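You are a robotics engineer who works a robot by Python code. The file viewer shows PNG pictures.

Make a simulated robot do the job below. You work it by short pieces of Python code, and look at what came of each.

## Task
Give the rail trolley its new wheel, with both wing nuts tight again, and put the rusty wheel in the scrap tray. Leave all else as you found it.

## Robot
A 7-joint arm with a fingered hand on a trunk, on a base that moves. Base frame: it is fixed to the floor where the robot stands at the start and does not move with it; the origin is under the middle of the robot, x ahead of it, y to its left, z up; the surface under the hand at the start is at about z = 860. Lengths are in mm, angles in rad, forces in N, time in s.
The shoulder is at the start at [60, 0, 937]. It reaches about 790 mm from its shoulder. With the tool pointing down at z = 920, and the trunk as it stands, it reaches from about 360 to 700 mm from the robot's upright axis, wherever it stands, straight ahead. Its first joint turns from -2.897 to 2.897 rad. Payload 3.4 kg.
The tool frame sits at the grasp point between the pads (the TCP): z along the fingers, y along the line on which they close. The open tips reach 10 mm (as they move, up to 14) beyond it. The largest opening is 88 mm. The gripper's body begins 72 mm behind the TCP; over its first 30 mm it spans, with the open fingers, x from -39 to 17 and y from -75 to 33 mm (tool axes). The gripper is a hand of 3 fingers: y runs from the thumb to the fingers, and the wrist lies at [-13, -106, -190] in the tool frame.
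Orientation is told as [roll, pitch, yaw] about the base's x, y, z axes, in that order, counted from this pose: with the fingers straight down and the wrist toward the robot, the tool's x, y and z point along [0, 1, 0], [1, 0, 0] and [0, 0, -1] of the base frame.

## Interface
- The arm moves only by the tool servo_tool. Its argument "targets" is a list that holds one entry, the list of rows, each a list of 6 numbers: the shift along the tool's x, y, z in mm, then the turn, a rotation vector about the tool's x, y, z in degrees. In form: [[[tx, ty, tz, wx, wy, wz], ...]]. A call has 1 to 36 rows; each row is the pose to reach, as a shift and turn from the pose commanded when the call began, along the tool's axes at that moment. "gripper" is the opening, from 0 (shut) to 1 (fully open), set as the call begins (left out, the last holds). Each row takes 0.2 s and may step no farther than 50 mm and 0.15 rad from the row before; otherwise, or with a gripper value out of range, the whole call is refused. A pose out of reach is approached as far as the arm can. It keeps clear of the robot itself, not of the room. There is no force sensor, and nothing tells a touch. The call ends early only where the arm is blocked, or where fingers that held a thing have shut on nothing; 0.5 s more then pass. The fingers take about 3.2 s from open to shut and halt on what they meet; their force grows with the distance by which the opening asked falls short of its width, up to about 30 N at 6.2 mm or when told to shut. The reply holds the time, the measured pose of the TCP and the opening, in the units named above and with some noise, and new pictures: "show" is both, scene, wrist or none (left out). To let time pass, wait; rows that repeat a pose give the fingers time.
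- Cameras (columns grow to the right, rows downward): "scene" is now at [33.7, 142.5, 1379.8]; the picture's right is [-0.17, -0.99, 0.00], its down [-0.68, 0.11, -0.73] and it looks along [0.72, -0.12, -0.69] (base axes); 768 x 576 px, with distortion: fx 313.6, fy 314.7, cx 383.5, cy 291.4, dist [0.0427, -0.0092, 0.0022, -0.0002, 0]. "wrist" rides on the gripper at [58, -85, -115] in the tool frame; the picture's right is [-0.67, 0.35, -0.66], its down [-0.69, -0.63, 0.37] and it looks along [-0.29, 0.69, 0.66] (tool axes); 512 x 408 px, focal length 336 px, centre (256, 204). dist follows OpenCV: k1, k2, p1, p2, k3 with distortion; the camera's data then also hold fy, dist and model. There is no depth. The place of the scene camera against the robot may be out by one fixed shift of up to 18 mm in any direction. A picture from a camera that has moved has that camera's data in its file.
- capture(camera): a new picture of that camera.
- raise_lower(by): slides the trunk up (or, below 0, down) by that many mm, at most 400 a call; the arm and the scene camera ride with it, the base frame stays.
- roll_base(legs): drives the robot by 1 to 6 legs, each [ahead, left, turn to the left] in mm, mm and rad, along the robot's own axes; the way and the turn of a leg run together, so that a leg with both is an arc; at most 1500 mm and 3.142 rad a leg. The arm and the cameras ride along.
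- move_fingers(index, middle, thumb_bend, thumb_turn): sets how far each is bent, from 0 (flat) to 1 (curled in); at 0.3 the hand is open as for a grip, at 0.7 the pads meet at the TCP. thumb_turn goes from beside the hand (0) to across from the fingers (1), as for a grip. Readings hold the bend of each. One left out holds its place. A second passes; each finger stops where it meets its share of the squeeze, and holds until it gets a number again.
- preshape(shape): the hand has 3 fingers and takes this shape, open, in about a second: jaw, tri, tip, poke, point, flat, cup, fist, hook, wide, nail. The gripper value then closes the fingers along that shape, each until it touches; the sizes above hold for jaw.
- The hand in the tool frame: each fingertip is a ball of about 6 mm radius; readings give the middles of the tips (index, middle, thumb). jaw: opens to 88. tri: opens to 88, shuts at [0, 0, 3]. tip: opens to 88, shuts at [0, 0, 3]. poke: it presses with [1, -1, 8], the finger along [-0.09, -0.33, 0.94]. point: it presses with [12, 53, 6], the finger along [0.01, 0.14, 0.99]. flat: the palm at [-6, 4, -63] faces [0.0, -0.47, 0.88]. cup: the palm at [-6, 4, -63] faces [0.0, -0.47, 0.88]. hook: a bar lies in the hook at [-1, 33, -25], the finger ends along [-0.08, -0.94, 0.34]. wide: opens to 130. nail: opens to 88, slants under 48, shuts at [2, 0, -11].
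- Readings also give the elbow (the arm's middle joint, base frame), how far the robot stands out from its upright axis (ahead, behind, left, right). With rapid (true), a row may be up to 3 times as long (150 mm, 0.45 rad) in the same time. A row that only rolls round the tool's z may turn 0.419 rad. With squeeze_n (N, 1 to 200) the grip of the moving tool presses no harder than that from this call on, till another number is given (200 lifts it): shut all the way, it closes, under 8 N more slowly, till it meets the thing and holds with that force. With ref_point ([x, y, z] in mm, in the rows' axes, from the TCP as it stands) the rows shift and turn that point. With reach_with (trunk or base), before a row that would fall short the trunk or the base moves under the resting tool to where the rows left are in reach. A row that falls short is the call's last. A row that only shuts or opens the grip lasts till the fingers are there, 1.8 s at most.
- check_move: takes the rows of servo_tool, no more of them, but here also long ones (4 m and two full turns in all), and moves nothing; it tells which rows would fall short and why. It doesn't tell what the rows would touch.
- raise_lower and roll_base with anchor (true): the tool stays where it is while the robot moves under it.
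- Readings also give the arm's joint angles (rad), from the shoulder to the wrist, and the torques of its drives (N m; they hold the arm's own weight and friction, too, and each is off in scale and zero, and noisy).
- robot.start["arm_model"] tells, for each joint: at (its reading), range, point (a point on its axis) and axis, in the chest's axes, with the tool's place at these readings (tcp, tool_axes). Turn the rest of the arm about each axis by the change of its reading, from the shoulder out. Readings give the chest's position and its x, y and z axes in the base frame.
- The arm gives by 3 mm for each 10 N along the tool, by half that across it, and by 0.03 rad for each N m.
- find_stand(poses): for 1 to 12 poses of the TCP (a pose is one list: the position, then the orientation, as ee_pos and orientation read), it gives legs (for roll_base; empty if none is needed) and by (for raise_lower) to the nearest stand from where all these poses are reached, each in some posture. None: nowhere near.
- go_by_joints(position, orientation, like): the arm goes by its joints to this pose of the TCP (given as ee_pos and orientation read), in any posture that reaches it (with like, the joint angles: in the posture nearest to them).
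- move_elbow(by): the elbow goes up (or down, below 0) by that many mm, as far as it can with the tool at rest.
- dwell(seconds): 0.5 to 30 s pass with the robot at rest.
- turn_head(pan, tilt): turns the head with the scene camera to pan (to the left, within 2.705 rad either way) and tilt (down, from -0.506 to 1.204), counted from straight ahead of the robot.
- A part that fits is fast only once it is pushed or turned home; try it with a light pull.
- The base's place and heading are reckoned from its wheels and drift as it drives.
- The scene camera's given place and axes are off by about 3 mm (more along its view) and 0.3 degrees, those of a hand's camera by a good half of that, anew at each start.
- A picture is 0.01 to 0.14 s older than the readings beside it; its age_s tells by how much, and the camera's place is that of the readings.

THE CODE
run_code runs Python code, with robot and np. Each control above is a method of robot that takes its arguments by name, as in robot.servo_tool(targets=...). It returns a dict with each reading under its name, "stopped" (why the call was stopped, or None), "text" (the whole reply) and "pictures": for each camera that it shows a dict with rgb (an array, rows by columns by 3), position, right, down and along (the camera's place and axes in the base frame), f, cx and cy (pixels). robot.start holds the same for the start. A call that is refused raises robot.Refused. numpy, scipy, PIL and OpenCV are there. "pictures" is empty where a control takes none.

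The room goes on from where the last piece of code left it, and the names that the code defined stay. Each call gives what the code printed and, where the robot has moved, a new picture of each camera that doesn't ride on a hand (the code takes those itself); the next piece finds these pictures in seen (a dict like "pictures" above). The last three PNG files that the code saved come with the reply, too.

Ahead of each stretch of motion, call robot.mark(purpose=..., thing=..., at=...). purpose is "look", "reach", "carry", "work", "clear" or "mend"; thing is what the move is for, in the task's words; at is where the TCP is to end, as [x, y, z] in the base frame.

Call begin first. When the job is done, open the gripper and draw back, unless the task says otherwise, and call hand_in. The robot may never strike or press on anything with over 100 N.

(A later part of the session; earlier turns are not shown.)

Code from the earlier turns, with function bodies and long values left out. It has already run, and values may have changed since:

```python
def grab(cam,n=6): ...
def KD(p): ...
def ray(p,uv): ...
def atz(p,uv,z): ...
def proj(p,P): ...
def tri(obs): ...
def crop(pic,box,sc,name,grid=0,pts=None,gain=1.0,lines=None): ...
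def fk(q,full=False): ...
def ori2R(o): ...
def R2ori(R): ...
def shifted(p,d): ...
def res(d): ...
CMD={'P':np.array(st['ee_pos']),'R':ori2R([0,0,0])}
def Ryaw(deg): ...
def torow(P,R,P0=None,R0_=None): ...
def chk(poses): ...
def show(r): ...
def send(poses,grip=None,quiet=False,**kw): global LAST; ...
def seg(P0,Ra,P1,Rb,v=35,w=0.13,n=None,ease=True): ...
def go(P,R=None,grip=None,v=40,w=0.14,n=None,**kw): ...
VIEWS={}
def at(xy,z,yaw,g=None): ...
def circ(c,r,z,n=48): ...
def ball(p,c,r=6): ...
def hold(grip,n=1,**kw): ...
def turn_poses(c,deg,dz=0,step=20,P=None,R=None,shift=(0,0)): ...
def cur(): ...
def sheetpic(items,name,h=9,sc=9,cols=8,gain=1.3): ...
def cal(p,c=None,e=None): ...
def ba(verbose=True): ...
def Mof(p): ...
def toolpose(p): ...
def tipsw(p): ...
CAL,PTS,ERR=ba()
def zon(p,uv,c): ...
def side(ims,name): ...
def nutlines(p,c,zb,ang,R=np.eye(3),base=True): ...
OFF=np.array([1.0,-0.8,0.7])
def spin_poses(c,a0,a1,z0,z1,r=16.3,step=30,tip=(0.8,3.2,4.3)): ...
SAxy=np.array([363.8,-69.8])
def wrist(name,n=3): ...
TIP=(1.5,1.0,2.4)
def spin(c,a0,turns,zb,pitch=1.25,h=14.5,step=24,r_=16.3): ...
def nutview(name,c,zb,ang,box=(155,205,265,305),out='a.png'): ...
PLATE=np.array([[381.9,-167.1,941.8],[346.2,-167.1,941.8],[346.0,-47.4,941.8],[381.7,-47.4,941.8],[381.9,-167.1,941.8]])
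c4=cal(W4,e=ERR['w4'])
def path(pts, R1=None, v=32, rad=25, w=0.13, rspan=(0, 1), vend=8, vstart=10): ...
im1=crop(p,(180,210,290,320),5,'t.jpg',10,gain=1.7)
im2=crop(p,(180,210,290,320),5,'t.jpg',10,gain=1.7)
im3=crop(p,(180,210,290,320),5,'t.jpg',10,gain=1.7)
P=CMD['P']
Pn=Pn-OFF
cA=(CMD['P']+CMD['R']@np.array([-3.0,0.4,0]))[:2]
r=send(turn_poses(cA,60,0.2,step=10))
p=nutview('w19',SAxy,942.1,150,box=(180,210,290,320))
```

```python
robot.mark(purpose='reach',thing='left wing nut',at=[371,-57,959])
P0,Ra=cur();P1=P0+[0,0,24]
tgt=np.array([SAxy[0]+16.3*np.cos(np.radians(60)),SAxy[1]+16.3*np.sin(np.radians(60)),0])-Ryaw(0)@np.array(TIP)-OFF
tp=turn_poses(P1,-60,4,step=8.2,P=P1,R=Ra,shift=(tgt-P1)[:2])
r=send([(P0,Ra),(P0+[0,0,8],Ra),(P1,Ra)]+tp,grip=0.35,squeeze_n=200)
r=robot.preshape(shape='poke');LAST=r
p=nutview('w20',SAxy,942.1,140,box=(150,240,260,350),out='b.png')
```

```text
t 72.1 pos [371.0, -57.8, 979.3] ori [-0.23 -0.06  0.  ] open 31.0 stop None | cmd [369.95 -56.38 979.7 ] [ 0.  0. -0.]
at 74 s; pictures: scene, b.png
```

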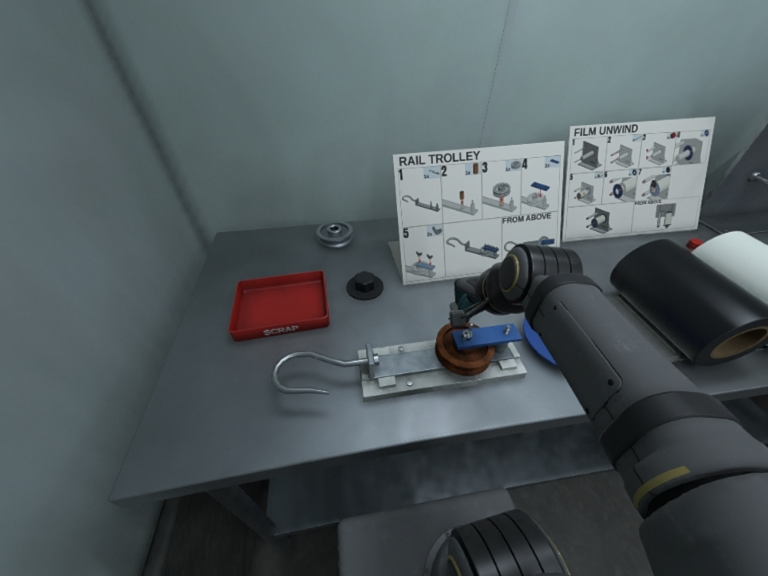

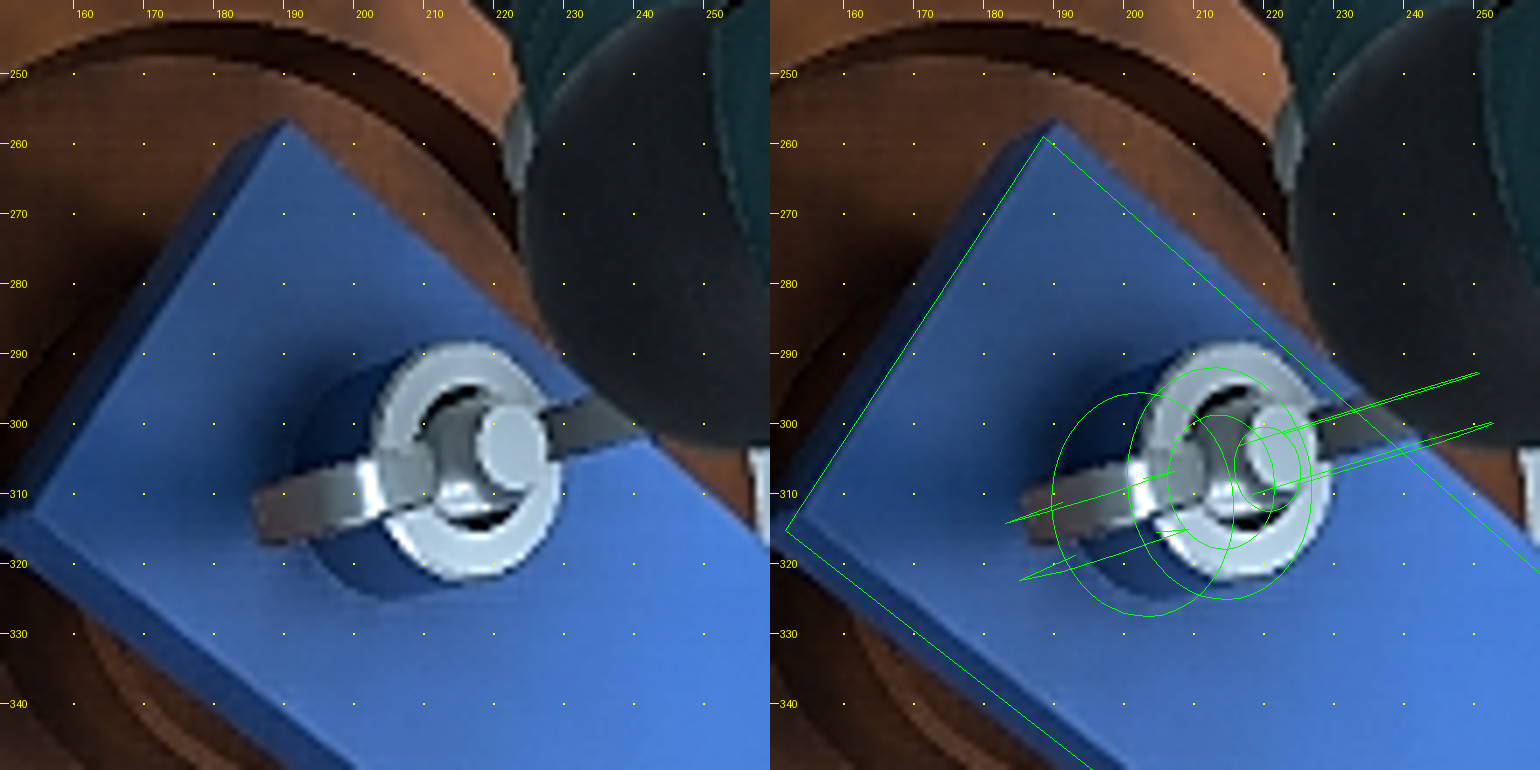

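```python
SAxy=np.array([364.5,-69.9])
robot.mark(purpose='work',thing='left wing nut',at=[353,-84,964])
sp=spin_poses(SAxy,60,660,956.8,958.8,step=24,tip=TIP)
r=send([(sp[0][0]+[0,0,8],sp[0][1])]+sp);print(r['fingertips'][0],r['joint torques'])
p=nutview('w21',SAxy,944,-28,out='b.png')
sp=spin_poses(SAxy,660,1380,958.8,961.3,step=24,tip=TIP)[1:]
r=send(sp);print(r['fingertips'][0],r['joint torques'])
p=nutview('w22',SAxy,946.5,-28)
```

```text
t 80.2 pos [370.9, -87.2, 962.8] ori [-0.23 -0.17  0.06] open 0.2 stop None | cmd [370.65 -84.72 960.5 ] [ 0.  0. -0.]
[3.3, -4.5, -0.3] [-0.92, -0.84, 1.15, -5.38, 0.49, -0.7, 0.15]
t 87.2 pos [371.8, -86.8, 963.7] ori [ 0.11 -0.11  0.06] open 0.2 stop None | cmd [370.65 -84.72 963.  ] [ 0.  0. -0.]
[2.4, -2.4, 2.5] [-0.82, -1.0, 0.92, -5.07, 0.45, -0.63, 0.12]
at 87 s; pictures: scene, b.png, a.png
```

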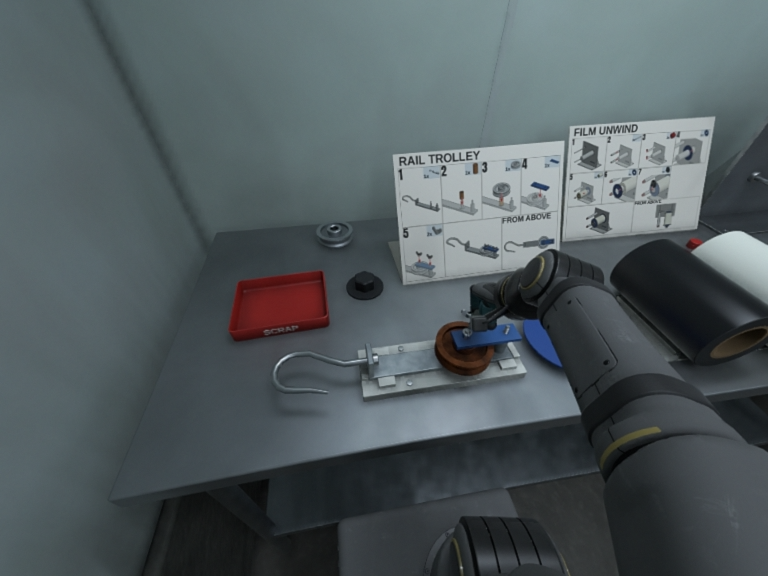

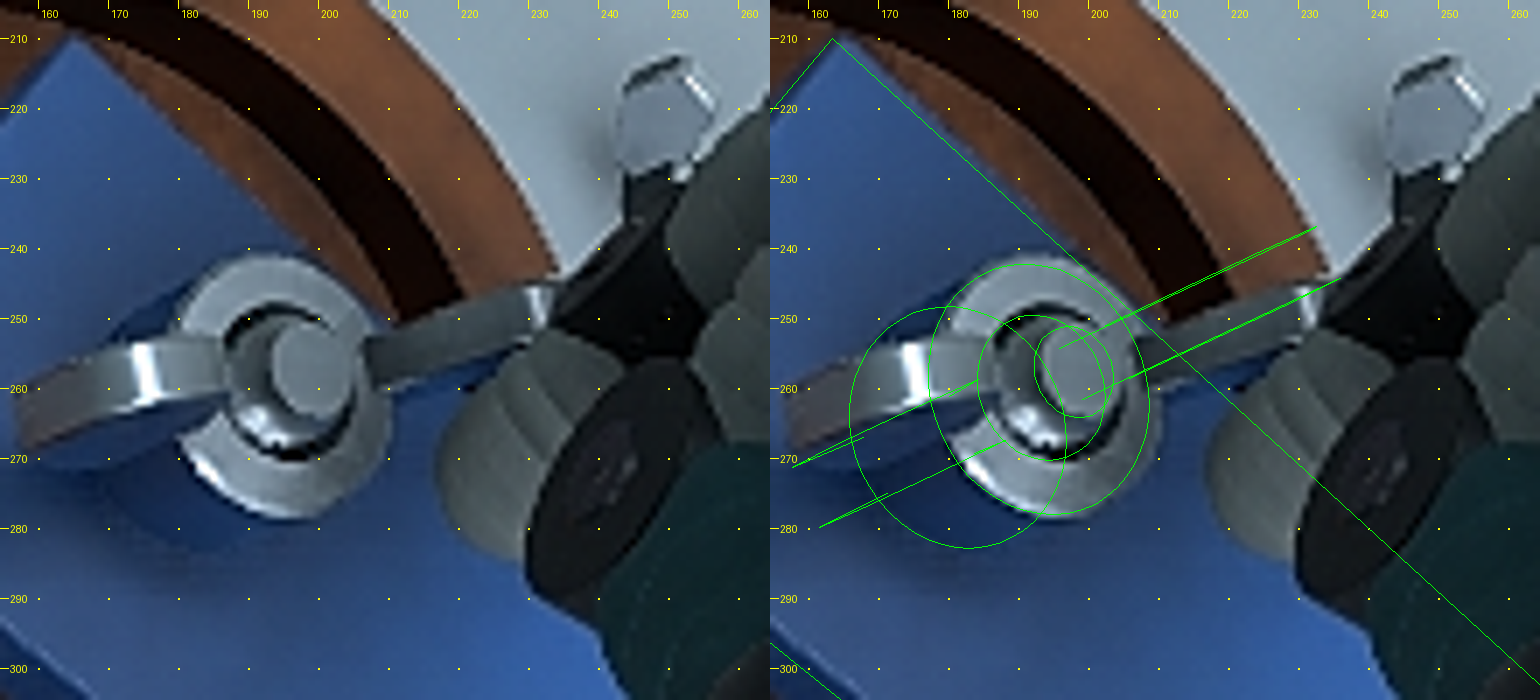

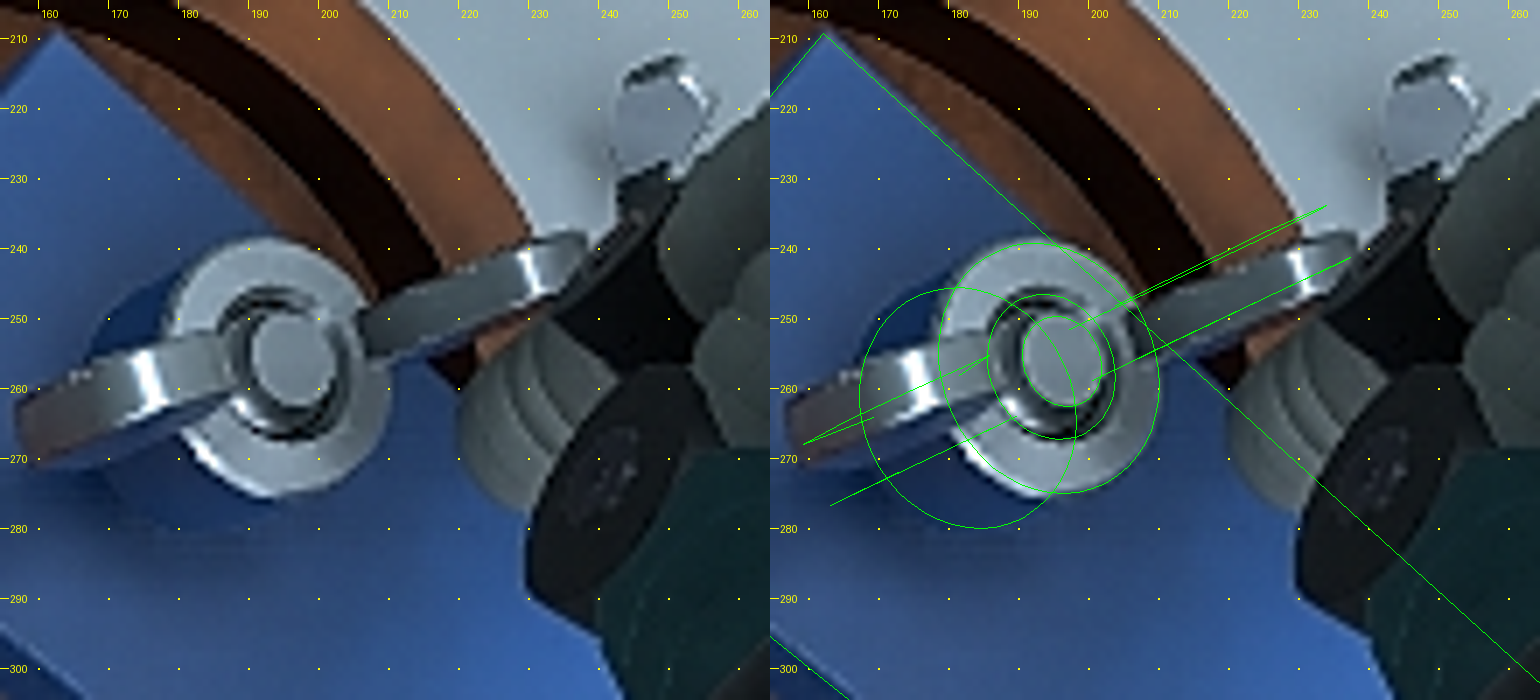

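```python
sp=spin_poses(SAxy,1380,1675,961.3,962,step=24,tip=TIP)[1:]
e=sp[-1][0];R=CMD['R']
r=send(sp+[(e+[0.5,-0.5,3],R),(e+[0,0,16],R),(np.array([366,-63,988.]),R)])
robot.mark(purpose='reach',thing='left wing nut',at=[364,-69,956.5])
r=robot.preshape(shape='jaw');LAST=r
P,R=at(SAxy,971,0,g=np.array([-1,0.3,0]))
r=go(P-OFF,R,grip=0.42,n=5)
p=nutview('w23',SAxy,947,90,box=(170,215,280,325));print(toolpose(p)[0])
```

```text
t 91.4 pos [367.7, -62.5, 987.2] ori [0.   0.   0.06] open 0.2 stop None | cmd [366. -63. 988.] [ 0.  0. -0.]
t 94.1 pos [364.3, -70.2, 970.3] ori [0.11 0.   0.06] open 37.0 stop None | cmd [363.2 -68.1 970.3] [0. 0. 0.]
[362.2  -68.15 970.79]
at 94 s; pictures: scene, a.png
```

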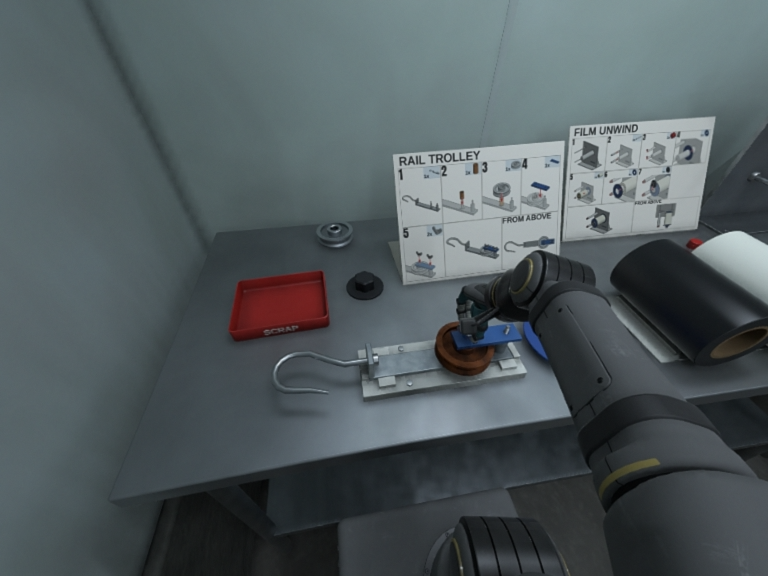

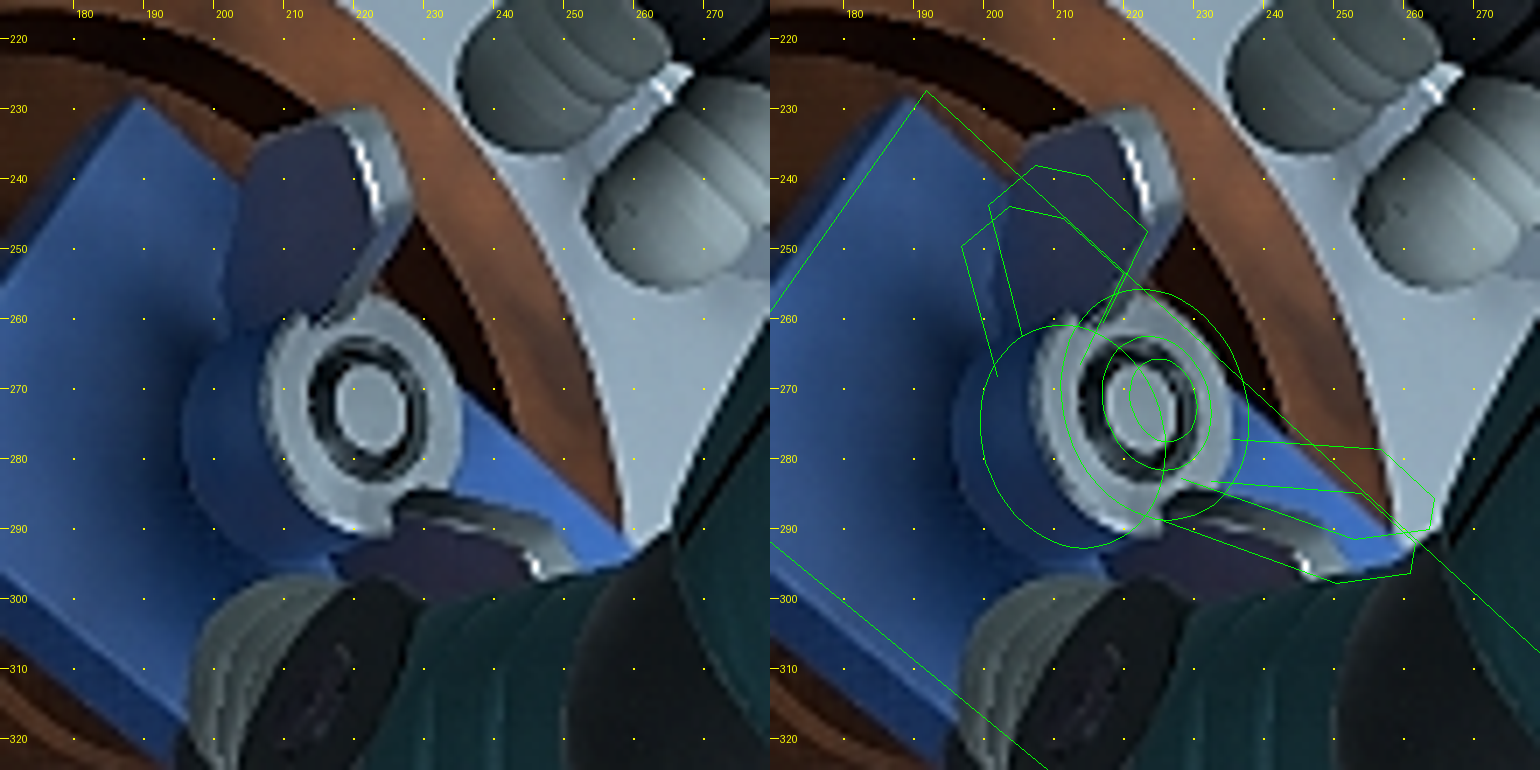

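```python
def rel(p,uv,z):
    # offset of a seen point (at world height z) from the TCP, base axes
    return atz(cal(p),uv,z)-toolpose(p)[0]
d=rel(p,(222.3,272.8),957.7);print(d)
c=CMD['P']+d
P,R=at(c,956.3,-22,g=np.array([-1.0,0.5,0]))
r=go(P,R,n=4)
r=hold(0.0,squeeze_n=8);print(r['fingertips'],r['joint torques'])
p=nutview('w24',SAxy,947,68,box=(180,210,290,320),out='b.png');print(toolpose(p)[0]);GRIPA=cur()
assert 6<r['opening']<15
robot.mark(purpose='carry',thing='left wing nut',at=[480,-60,873])
tp=turn_poses(c,22,3,step=8);e,R=tp[-1]
r=send(tp+[(e+[0,0,3],R),(e+[0,0,6],R)]);print(r['fingertips'],r['joint torques'])
p=nutview('w25',SAxy,956,90,box=(180,210,290,320));print(toolpose(p)[0])
```

```text
[  0.49  -0.45 -13.09]
t 95.7 pos [364.3, -68.0, 956.7] ori [  0.11  -0.11 -21.77] open 36.9 stop None | cmd [363.6  -67.43 956.3 ] [  0.   0. -22.]
t 97.7 pos [364.4, -68.3, 956.5] ori [  0.11  -0.11 -21.77] open 11.7 stop None | cmd [363.6  -67.43 956.3 ] [  0.   0. -22.]
[[4.7, 12.9, 2.9], [-10.3, 10.2, 4.3], [0.6, -12.3, 1.4]] [-0.25, -1.2, -0.32, -5.26, 0.06, -0.16, 0.08]
[363.92 -67.51 956.7 ]
t 99.4 pos [365.6, -70.0, 964.9] ori [-0.06  0.06 -0.29] open 8.1 stop None | cmd [363.19 -67.55 965.3 ] [0. 0. 0.]
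[[4.3, 8.9, 2.4], [-8.8, 6.3, 3.3], [0.9, -6.8, 1.6]] [-0.73, -2.03, 0.93, -5.81, 0.57, 0.02, 0.14]
[365.12 -69.29 964.44]
at 99 s; pictures: scene, b.png, a.png
```

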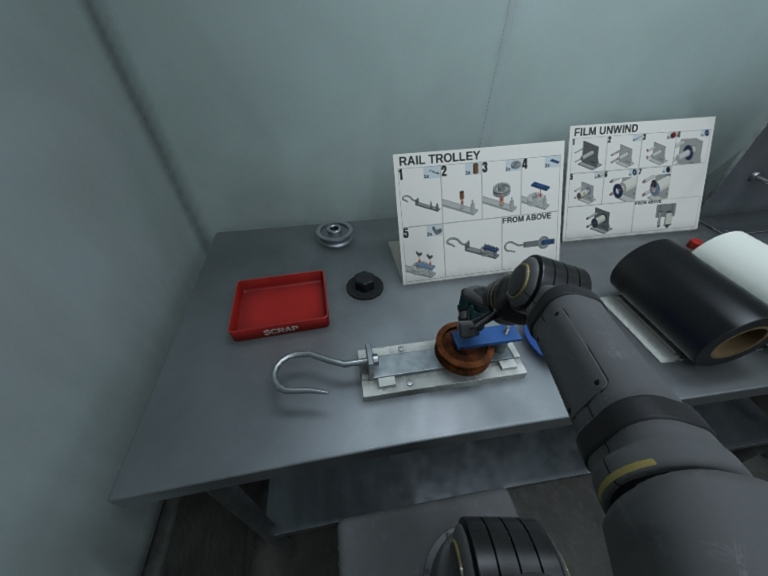

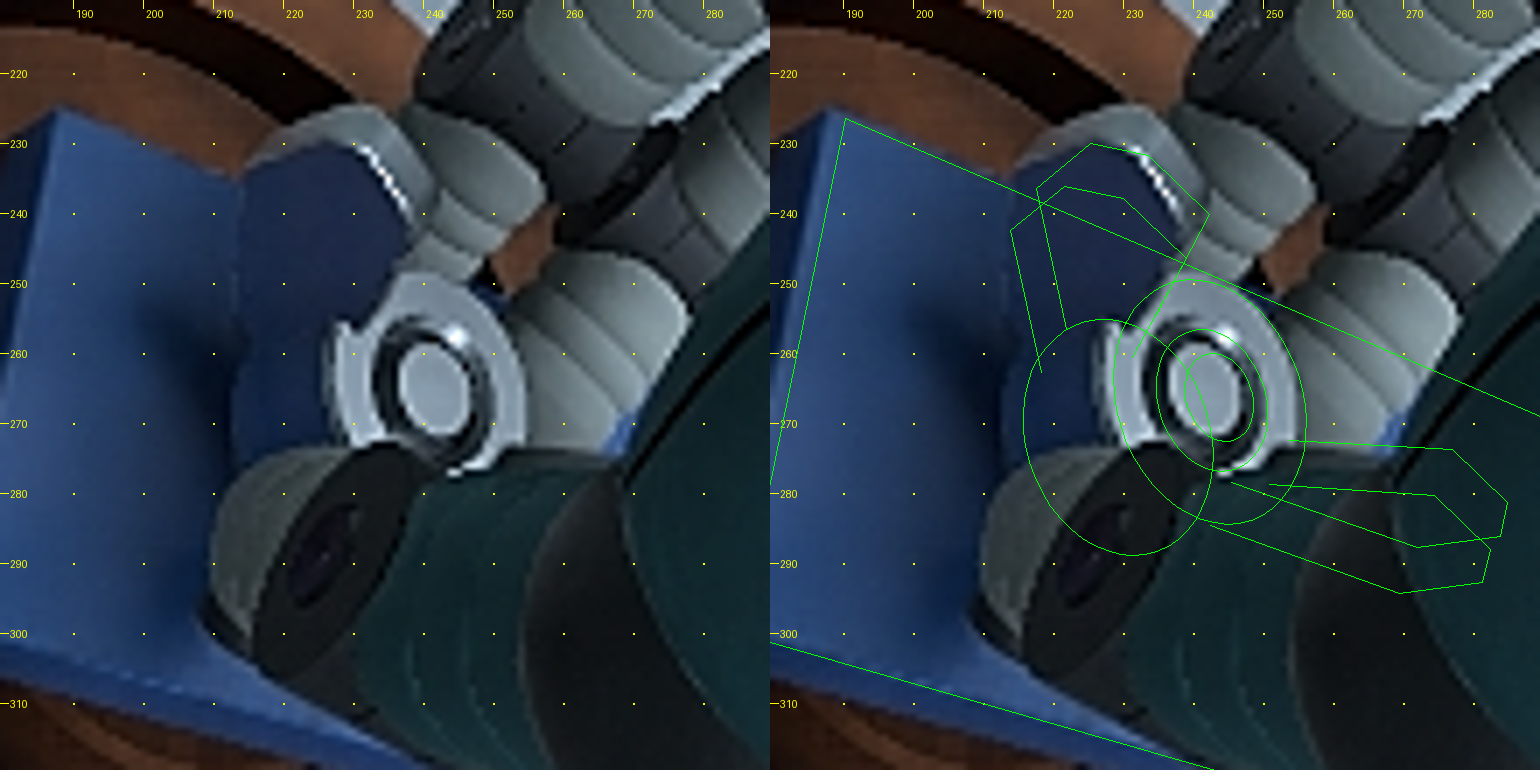

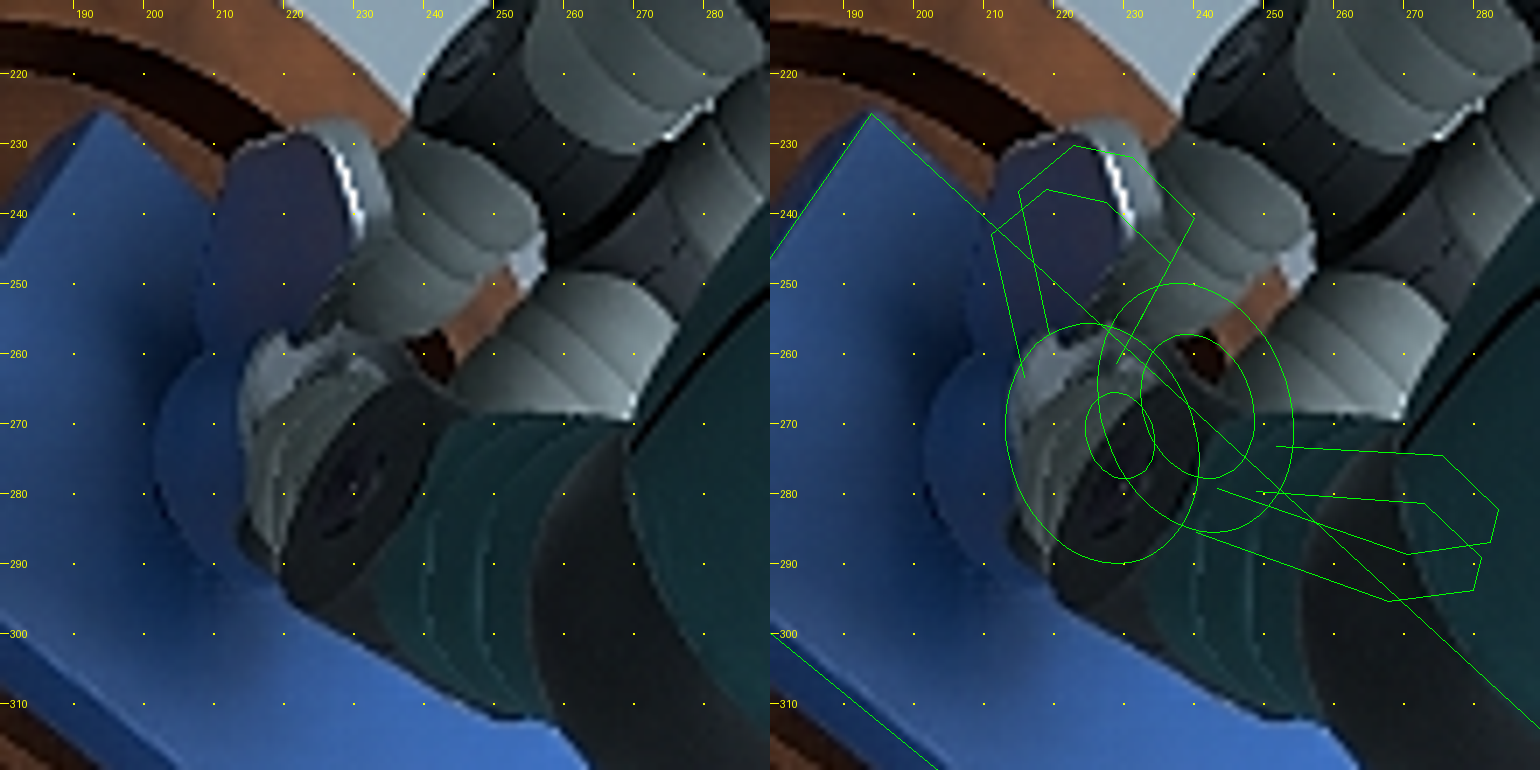

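```python
robot.mark(purpose='mend',thing='left wing nut',at=[379,-73,964])
P0,Ra=cur()
sp=spin_poses(SAxy,-10,300,961.8,962.6,step=24,tip=TIP)
r=send([(P0,Ra),(P0+[0,0,10],Ra),(P0+[4,0,19],Ra),(sp[0][0]+[0,0,21],Ra)],grip=0.3,squeeze_n=200)
r=robot.preshape(shape='poke');LAST=r
robot.mark(purpose='work',thing='left wing nut',at=[353,-84,964])
r=send([(sp[0][0]+[0,0,14],Ra),(sp[0][0]+[0,0,5],Ra)]+sp);print(r['fingertips'][0],r['joint torques'])
p=nutview('w26',SAxy,948.3,-28)
```

```text
t 101.4 pos [379.3, -74.8, 985.6] ori [ 0.    0.06 -0.17] open 27.1 stop None | cmd [378.55 -73.43 984.5 ] [0. 0. 0.]
t 106.8 pos [371.9, -86.0, 964.8] ori [-0.06  0.06 -0.17] open 0.3 stop None | cmd [370.65 -84.72 964.3 ] [0. 0. 0.]
[2.0, 0.9, 3.2] [-0.44, -1.41, 0.65, -5.39, 0.21, -0.38, 0.1]
at 107 s; pictures: scene, a.png
```

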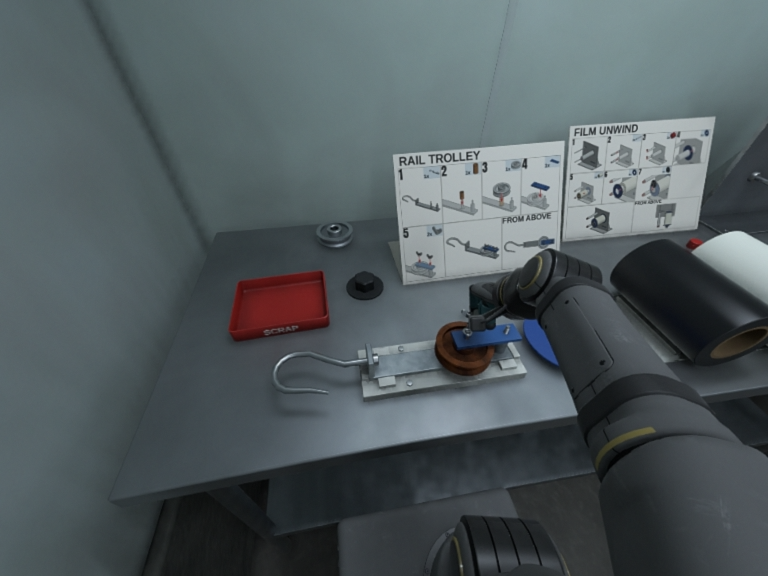

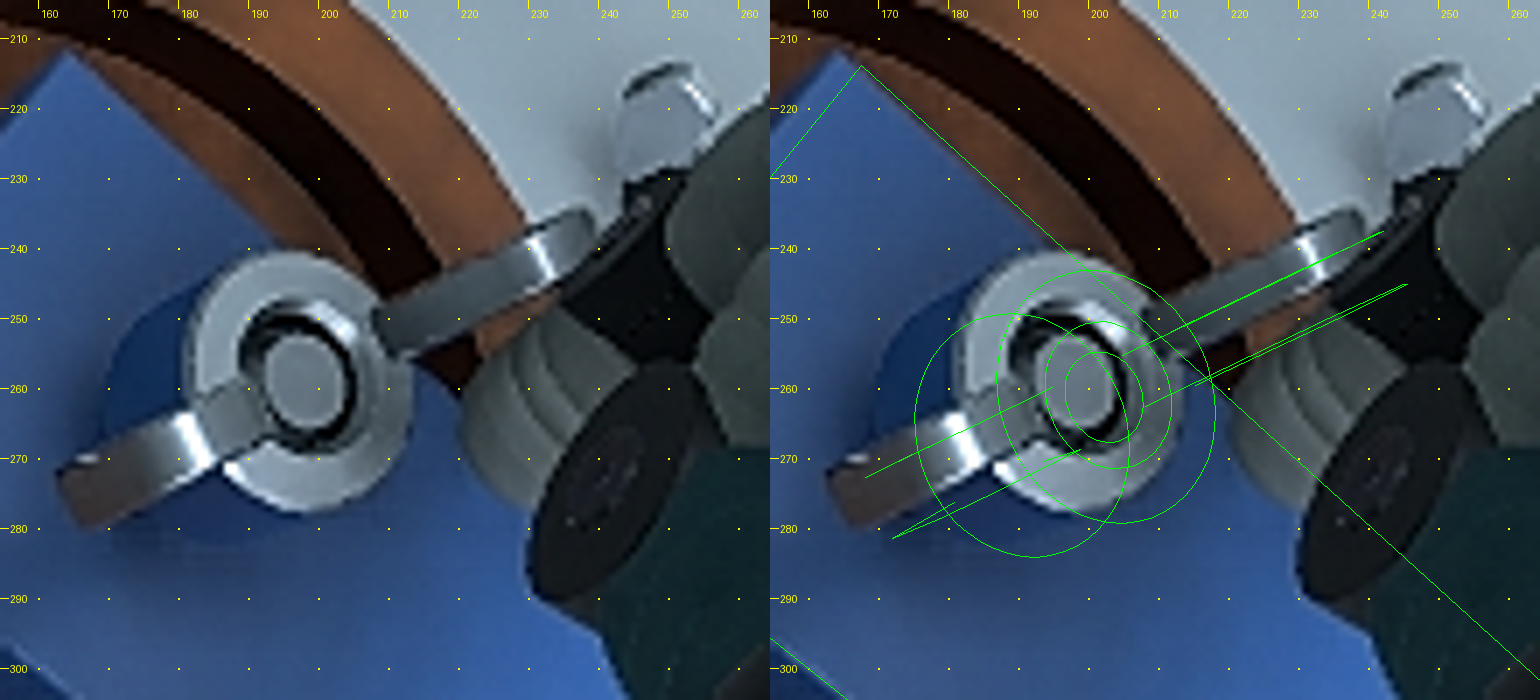

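```python
sp=spin_poses(SAxy,-60,55,962.6,962,step=24,tip=TIP)[1:]
e=sp[-1][0];R=CMD['R']
r=send(sp+[(e+[0.5,-0.5,3],R),(e+[0,0,16],R),(np.array([366,-63,988.]),R)])
robot.mark(purpose='reach',thing='left wing nut',at=[364,-69,956.5])
r=robot.preshape(shape='jaw');LAST=r
P,R=at(SAxy,971,0,g=np.array([-1.5,0.6,0]))
r=go(P-OFF,R,grip=0.42,n=5)
p=nutview('w27',SAxy,947,90,box=(170,215,280,325));print(toolpose(p)[0])
```

```text
t 109.0 pos [367.0, -64.0, 987.9] ori [-0.06 -0.06 -0.17] open 0.3 stop None | cmd [366. -63. 988.] [0. 0. 0.]
t 111.7 pos [363.8, -68.8, 971.5] ori [-0.06  0.06 -0.17] open 32.8 stop None | cmd [362.9 -67.6 970.3] [ 0.  0. -0.]
[364.79 -68.09 972.89]
at 112 s; pictures: scene, a.png
```

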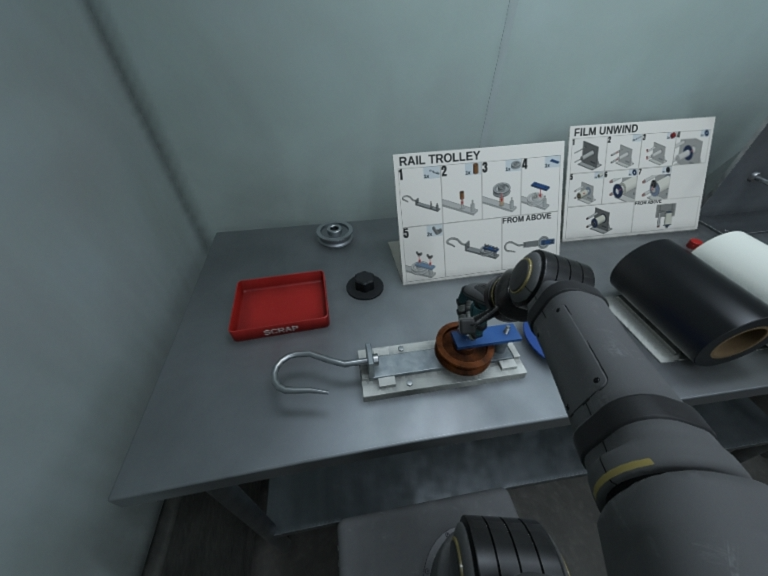

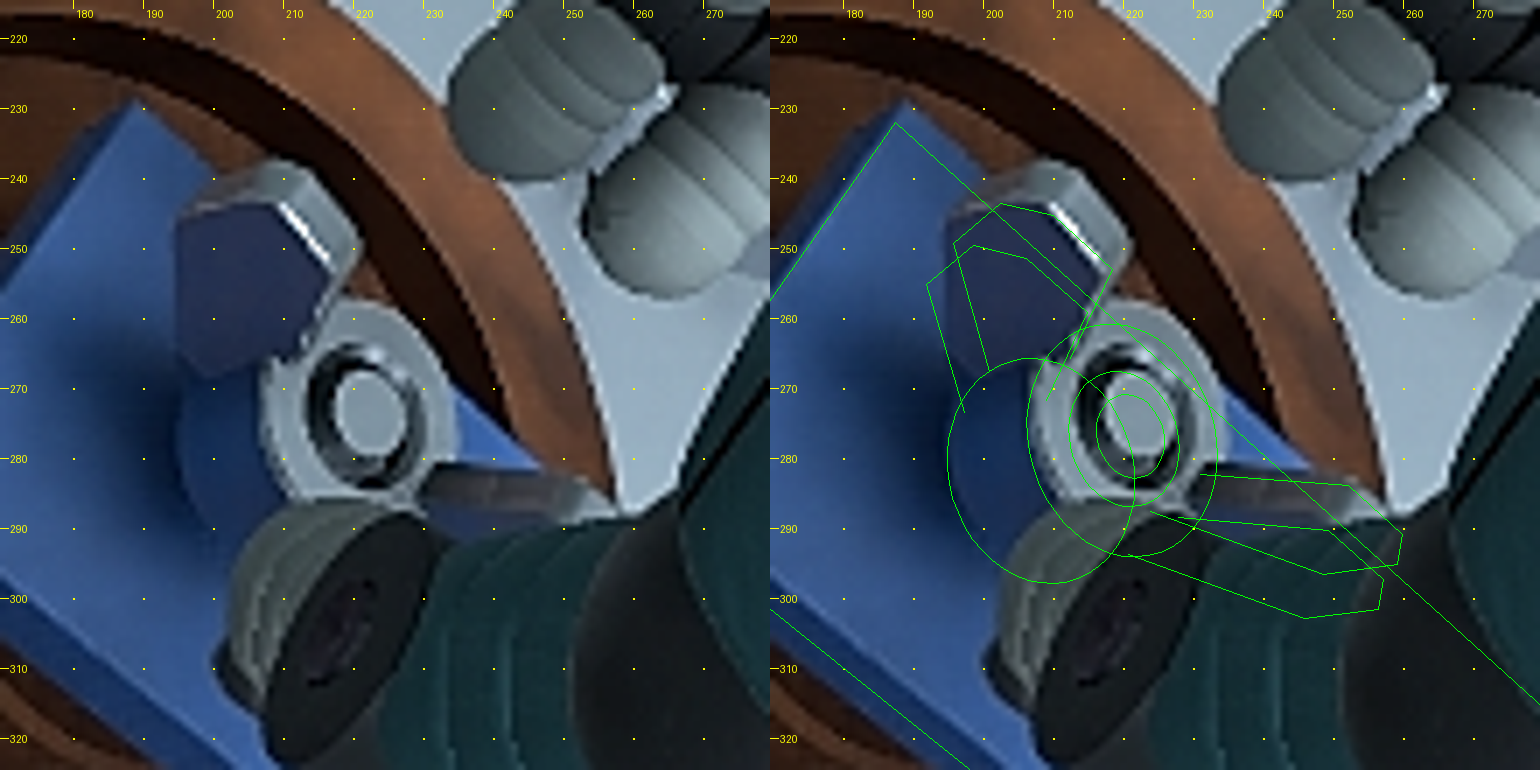

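```python
r=go(CMD['P']+[0.3,0,-14.6],n=3)
r=hold(0.0,squeeze_n=8);print(r['fingertips'],r['joint torques'])
GRIPA=cur()
assert 6<r['opening']<15
robot.mark(purpose='carry',thing='left wing nut',at=[480,-60,873])
c=CMD['P']+CMD['R']@np.array([-1.3,0.5,0])
tp=turn_poses(c,16,3,step=6);e,R=tp[-1]
r=send(tp+[(e+[0,0,3],R),(e+[0,0,6],R)]);print(r['fingertips'],r['joint torques'])
p=nutview('w28',SAxy,956,106,box=(180,210,290,320));print(toolpose(p)[0])
```

```text
t 112.8 pos [363.5, -68.6, 956.7] ori [-0.06  0.06 -0.17] open 35.7 stop None | cmd [363.2 -67.6 955.7] [ 0.  0. -0.]
t 114.5 pos [363.7, -68.3, 956.5] ori [-0.06  0.06 -0.17] open 10.9 stop None | cmd [363.2 -67.6 955.7] [ 0.  0. -0.]
[[4.8, 9.6, 2.9], [-10.1, 9.5, 2.9], [0.3, -12.8, 2.9]] [0.12, -1.67, 0.02, -5.03, -0.04, -0.25, 0.02]
t 116.0 pos [364.7, -68.3, 964.2] ori [-0.17  0.   15.81] open 10.5 stop None | cmd [362.86 -67.79 964.7 ] [ 0.  0. 16.]
[[4.8, 9.6, 2.9], [-9.4, 10.1, 3.4], [0.3, -12.8, 2.9]] [0.42, -1.86, 0.41, -5.73, 0.01, -0.35, 0.05]
[364.31 -67.35 965.82]
at 116 s; pictures: scene, a.png
```

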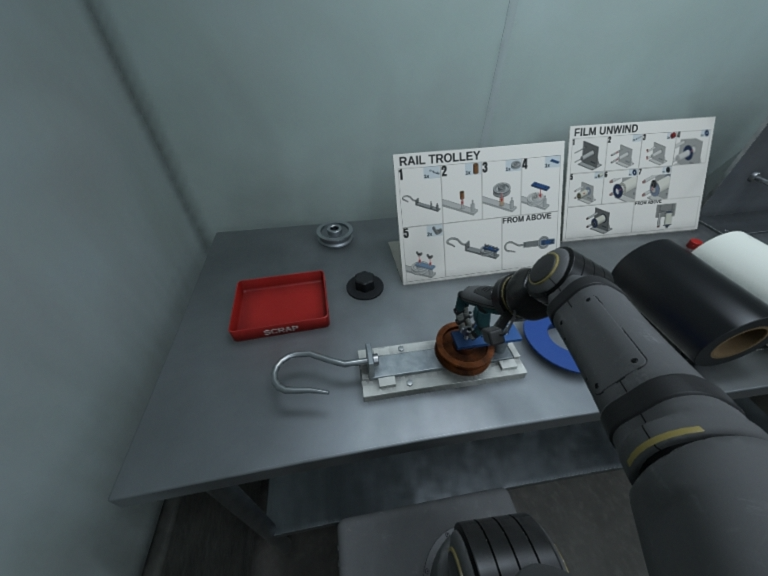

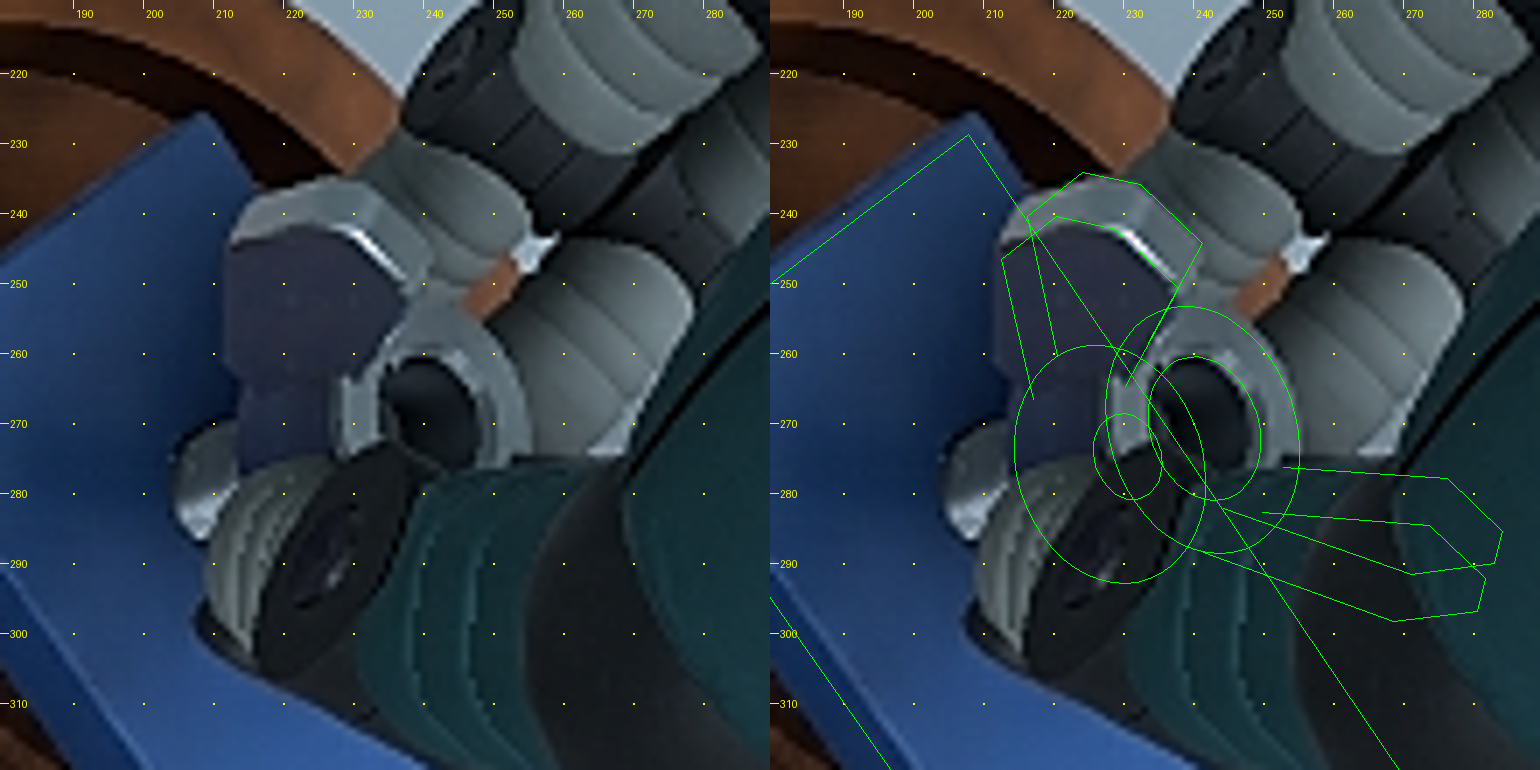

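```python
P=CMD['P']
r=send(path([P+[0,0,18],[440,-66,983],[479,-65,940],[479,-65,872.3]],0,rspan=(0.1,0.7),vstart=4,vend=3));print(r['fingertips'],r['joint torques'])
p=wrist('w29');im2=crop(p,(180,210,290,320),7,'t.jpg',10,gain=1.7)
robot.mark(purpose='clear',thing='left wing nut',at=[480,-65,930])
r=hold(0.4);print(r['fingertips'],r['joint torques'])
p=wrist('w30');im3=crop(p,(180,210,290,320),7,'t.jpg',10,gain=1.7);PLACEA=cur()
side([im2,im3],'a.png');crop(p,(0,0,512,408),2.5,'b.png',20,gain=1.2)
```

```text
t 118.6 pos [481.0, -65.9, 872.9] ori [-0.29 -0.11  0.06] open 9.9 stop None | cmd [479.  -65.  872.3] [0. 0. 0.]
[[4.8, 9.6, 2.9], [-9.6, 9.7, 3.4], [0.3, -12.8, 2.9]] [-0.48, -6.42, 0.19, -4.61, 0.03, -0.42, 0.12]
t 120.0 pos [480.9, -65.9, 873.0] ori [-0.29 -0.11  0.06] open 33.6 stop None | cmd [479.  -65.  872.3] [0. 0. 0.]
[[5.0, 23.7, 3.8], [-10.0, 23.6, 2.6], [-1.4, -24.5, 2.8]] [-0.22, -6.0, -0.06, -4.79, 0.1, -0.3, 0.08]
at 120 s; pictures: scene, a.png, b.png
```

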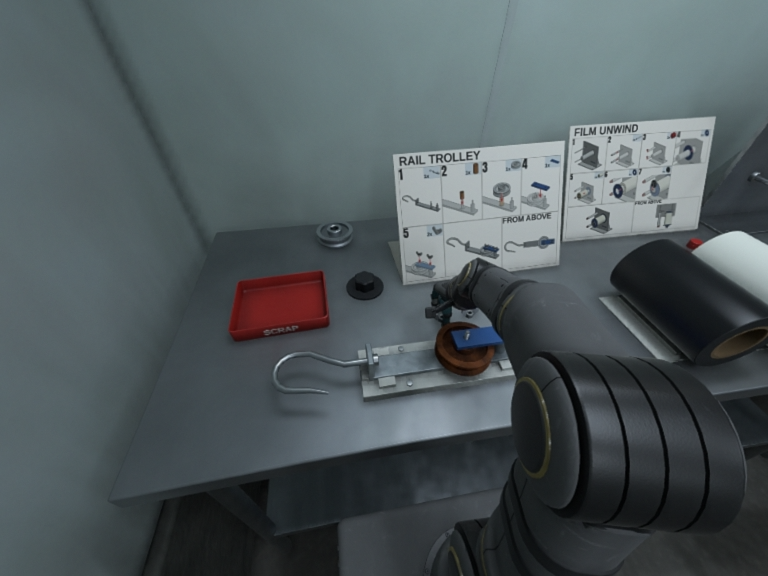

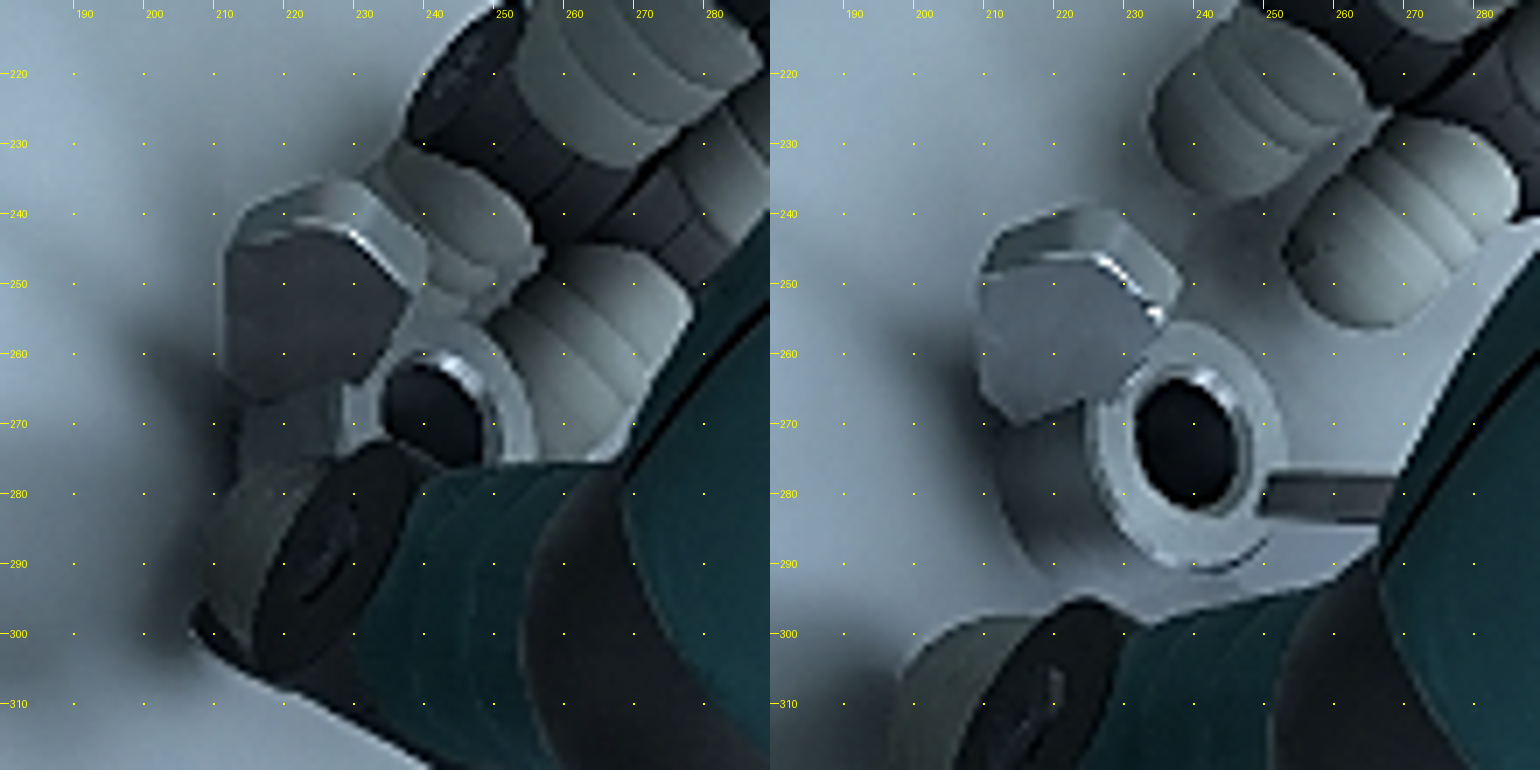

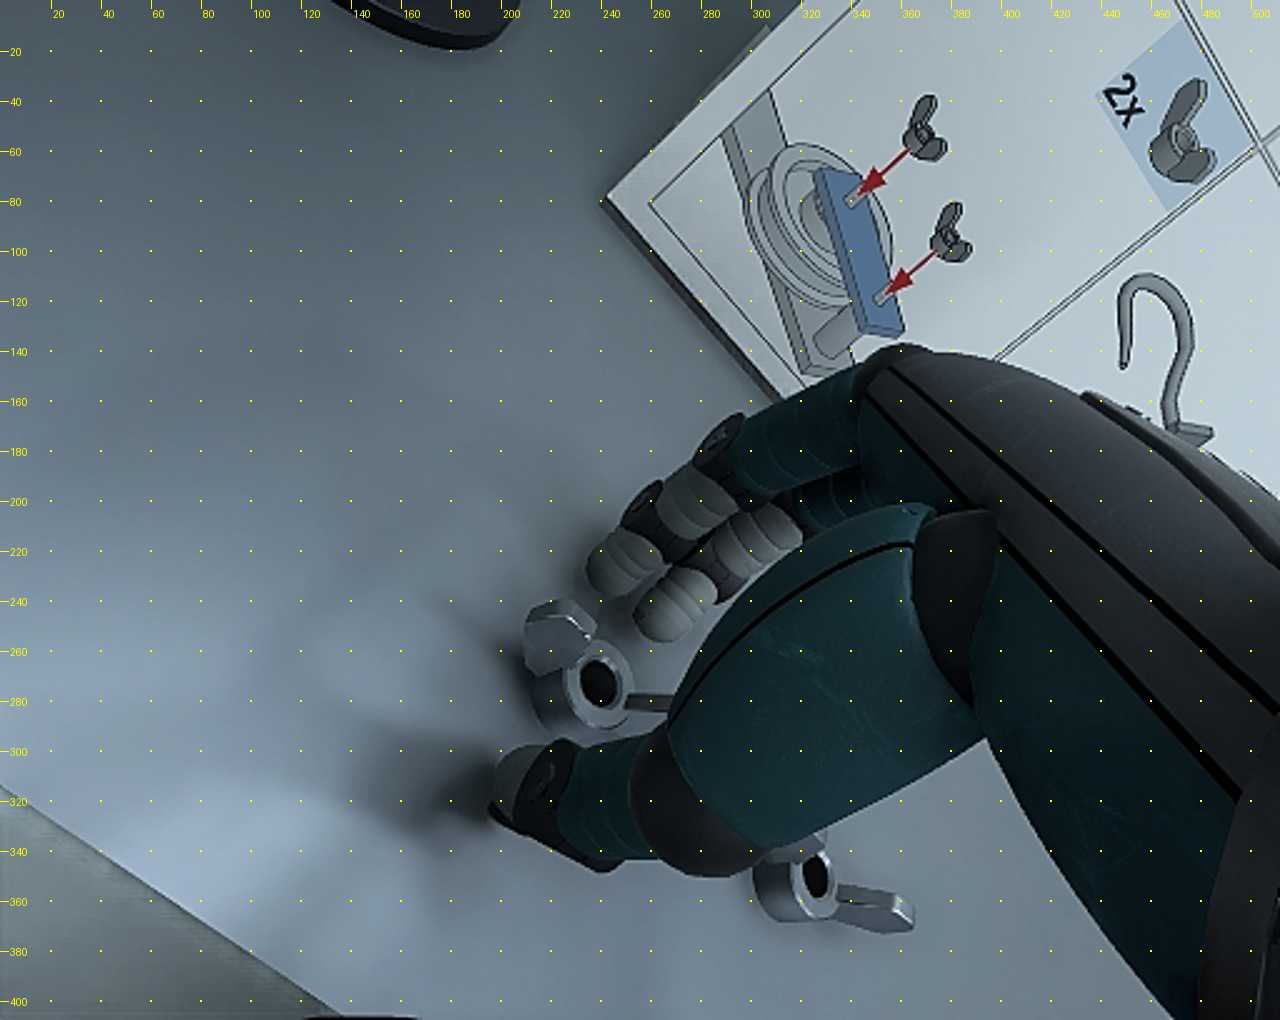

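```python
print('nutB',tri([(cal(VIEWS['w17']),(242.5,274.5)),(cal(VIEWS['w30']),(326,350.3))]))
print('thick',zon(c4,(173.5,297),PTS['pl_nr']))
robot.mark(purpose='reach',thing='blue plate',at=[364,-106,944])
P=CMD['P'];Pn=np.array([363.4,-105.2,972])
r=send(path([P+[0,0,60],[450,-75,992],[Pn[0],Pn[1],992],Pn]),grip=0.62)
p=wrist('w31');q=cal(p)
crop(p,(0,100,400,408),3.5,'a.png',20,gain=1.5,lines=[proj(q,PLATE),proj(q,circ(SAxy,50,927)),proj(q,circ(SAxy,39,927)),proj(q,circ(SAxy,50,897))])
```

```text
nutB (array([ 481.43, -133.15,  870.6 ]), [0.45, 0.45])
thick [ 346.64 -167.29  934.53]
t 122.6 pos [363.5, -105.8, 972.1] ori [-0.17  0.    0.06] open 54.6 stop None | cmd [ 363.4 -105.2  972. ] [0. 0. 0.]
at 123 s; pictures: scene, a.png
```

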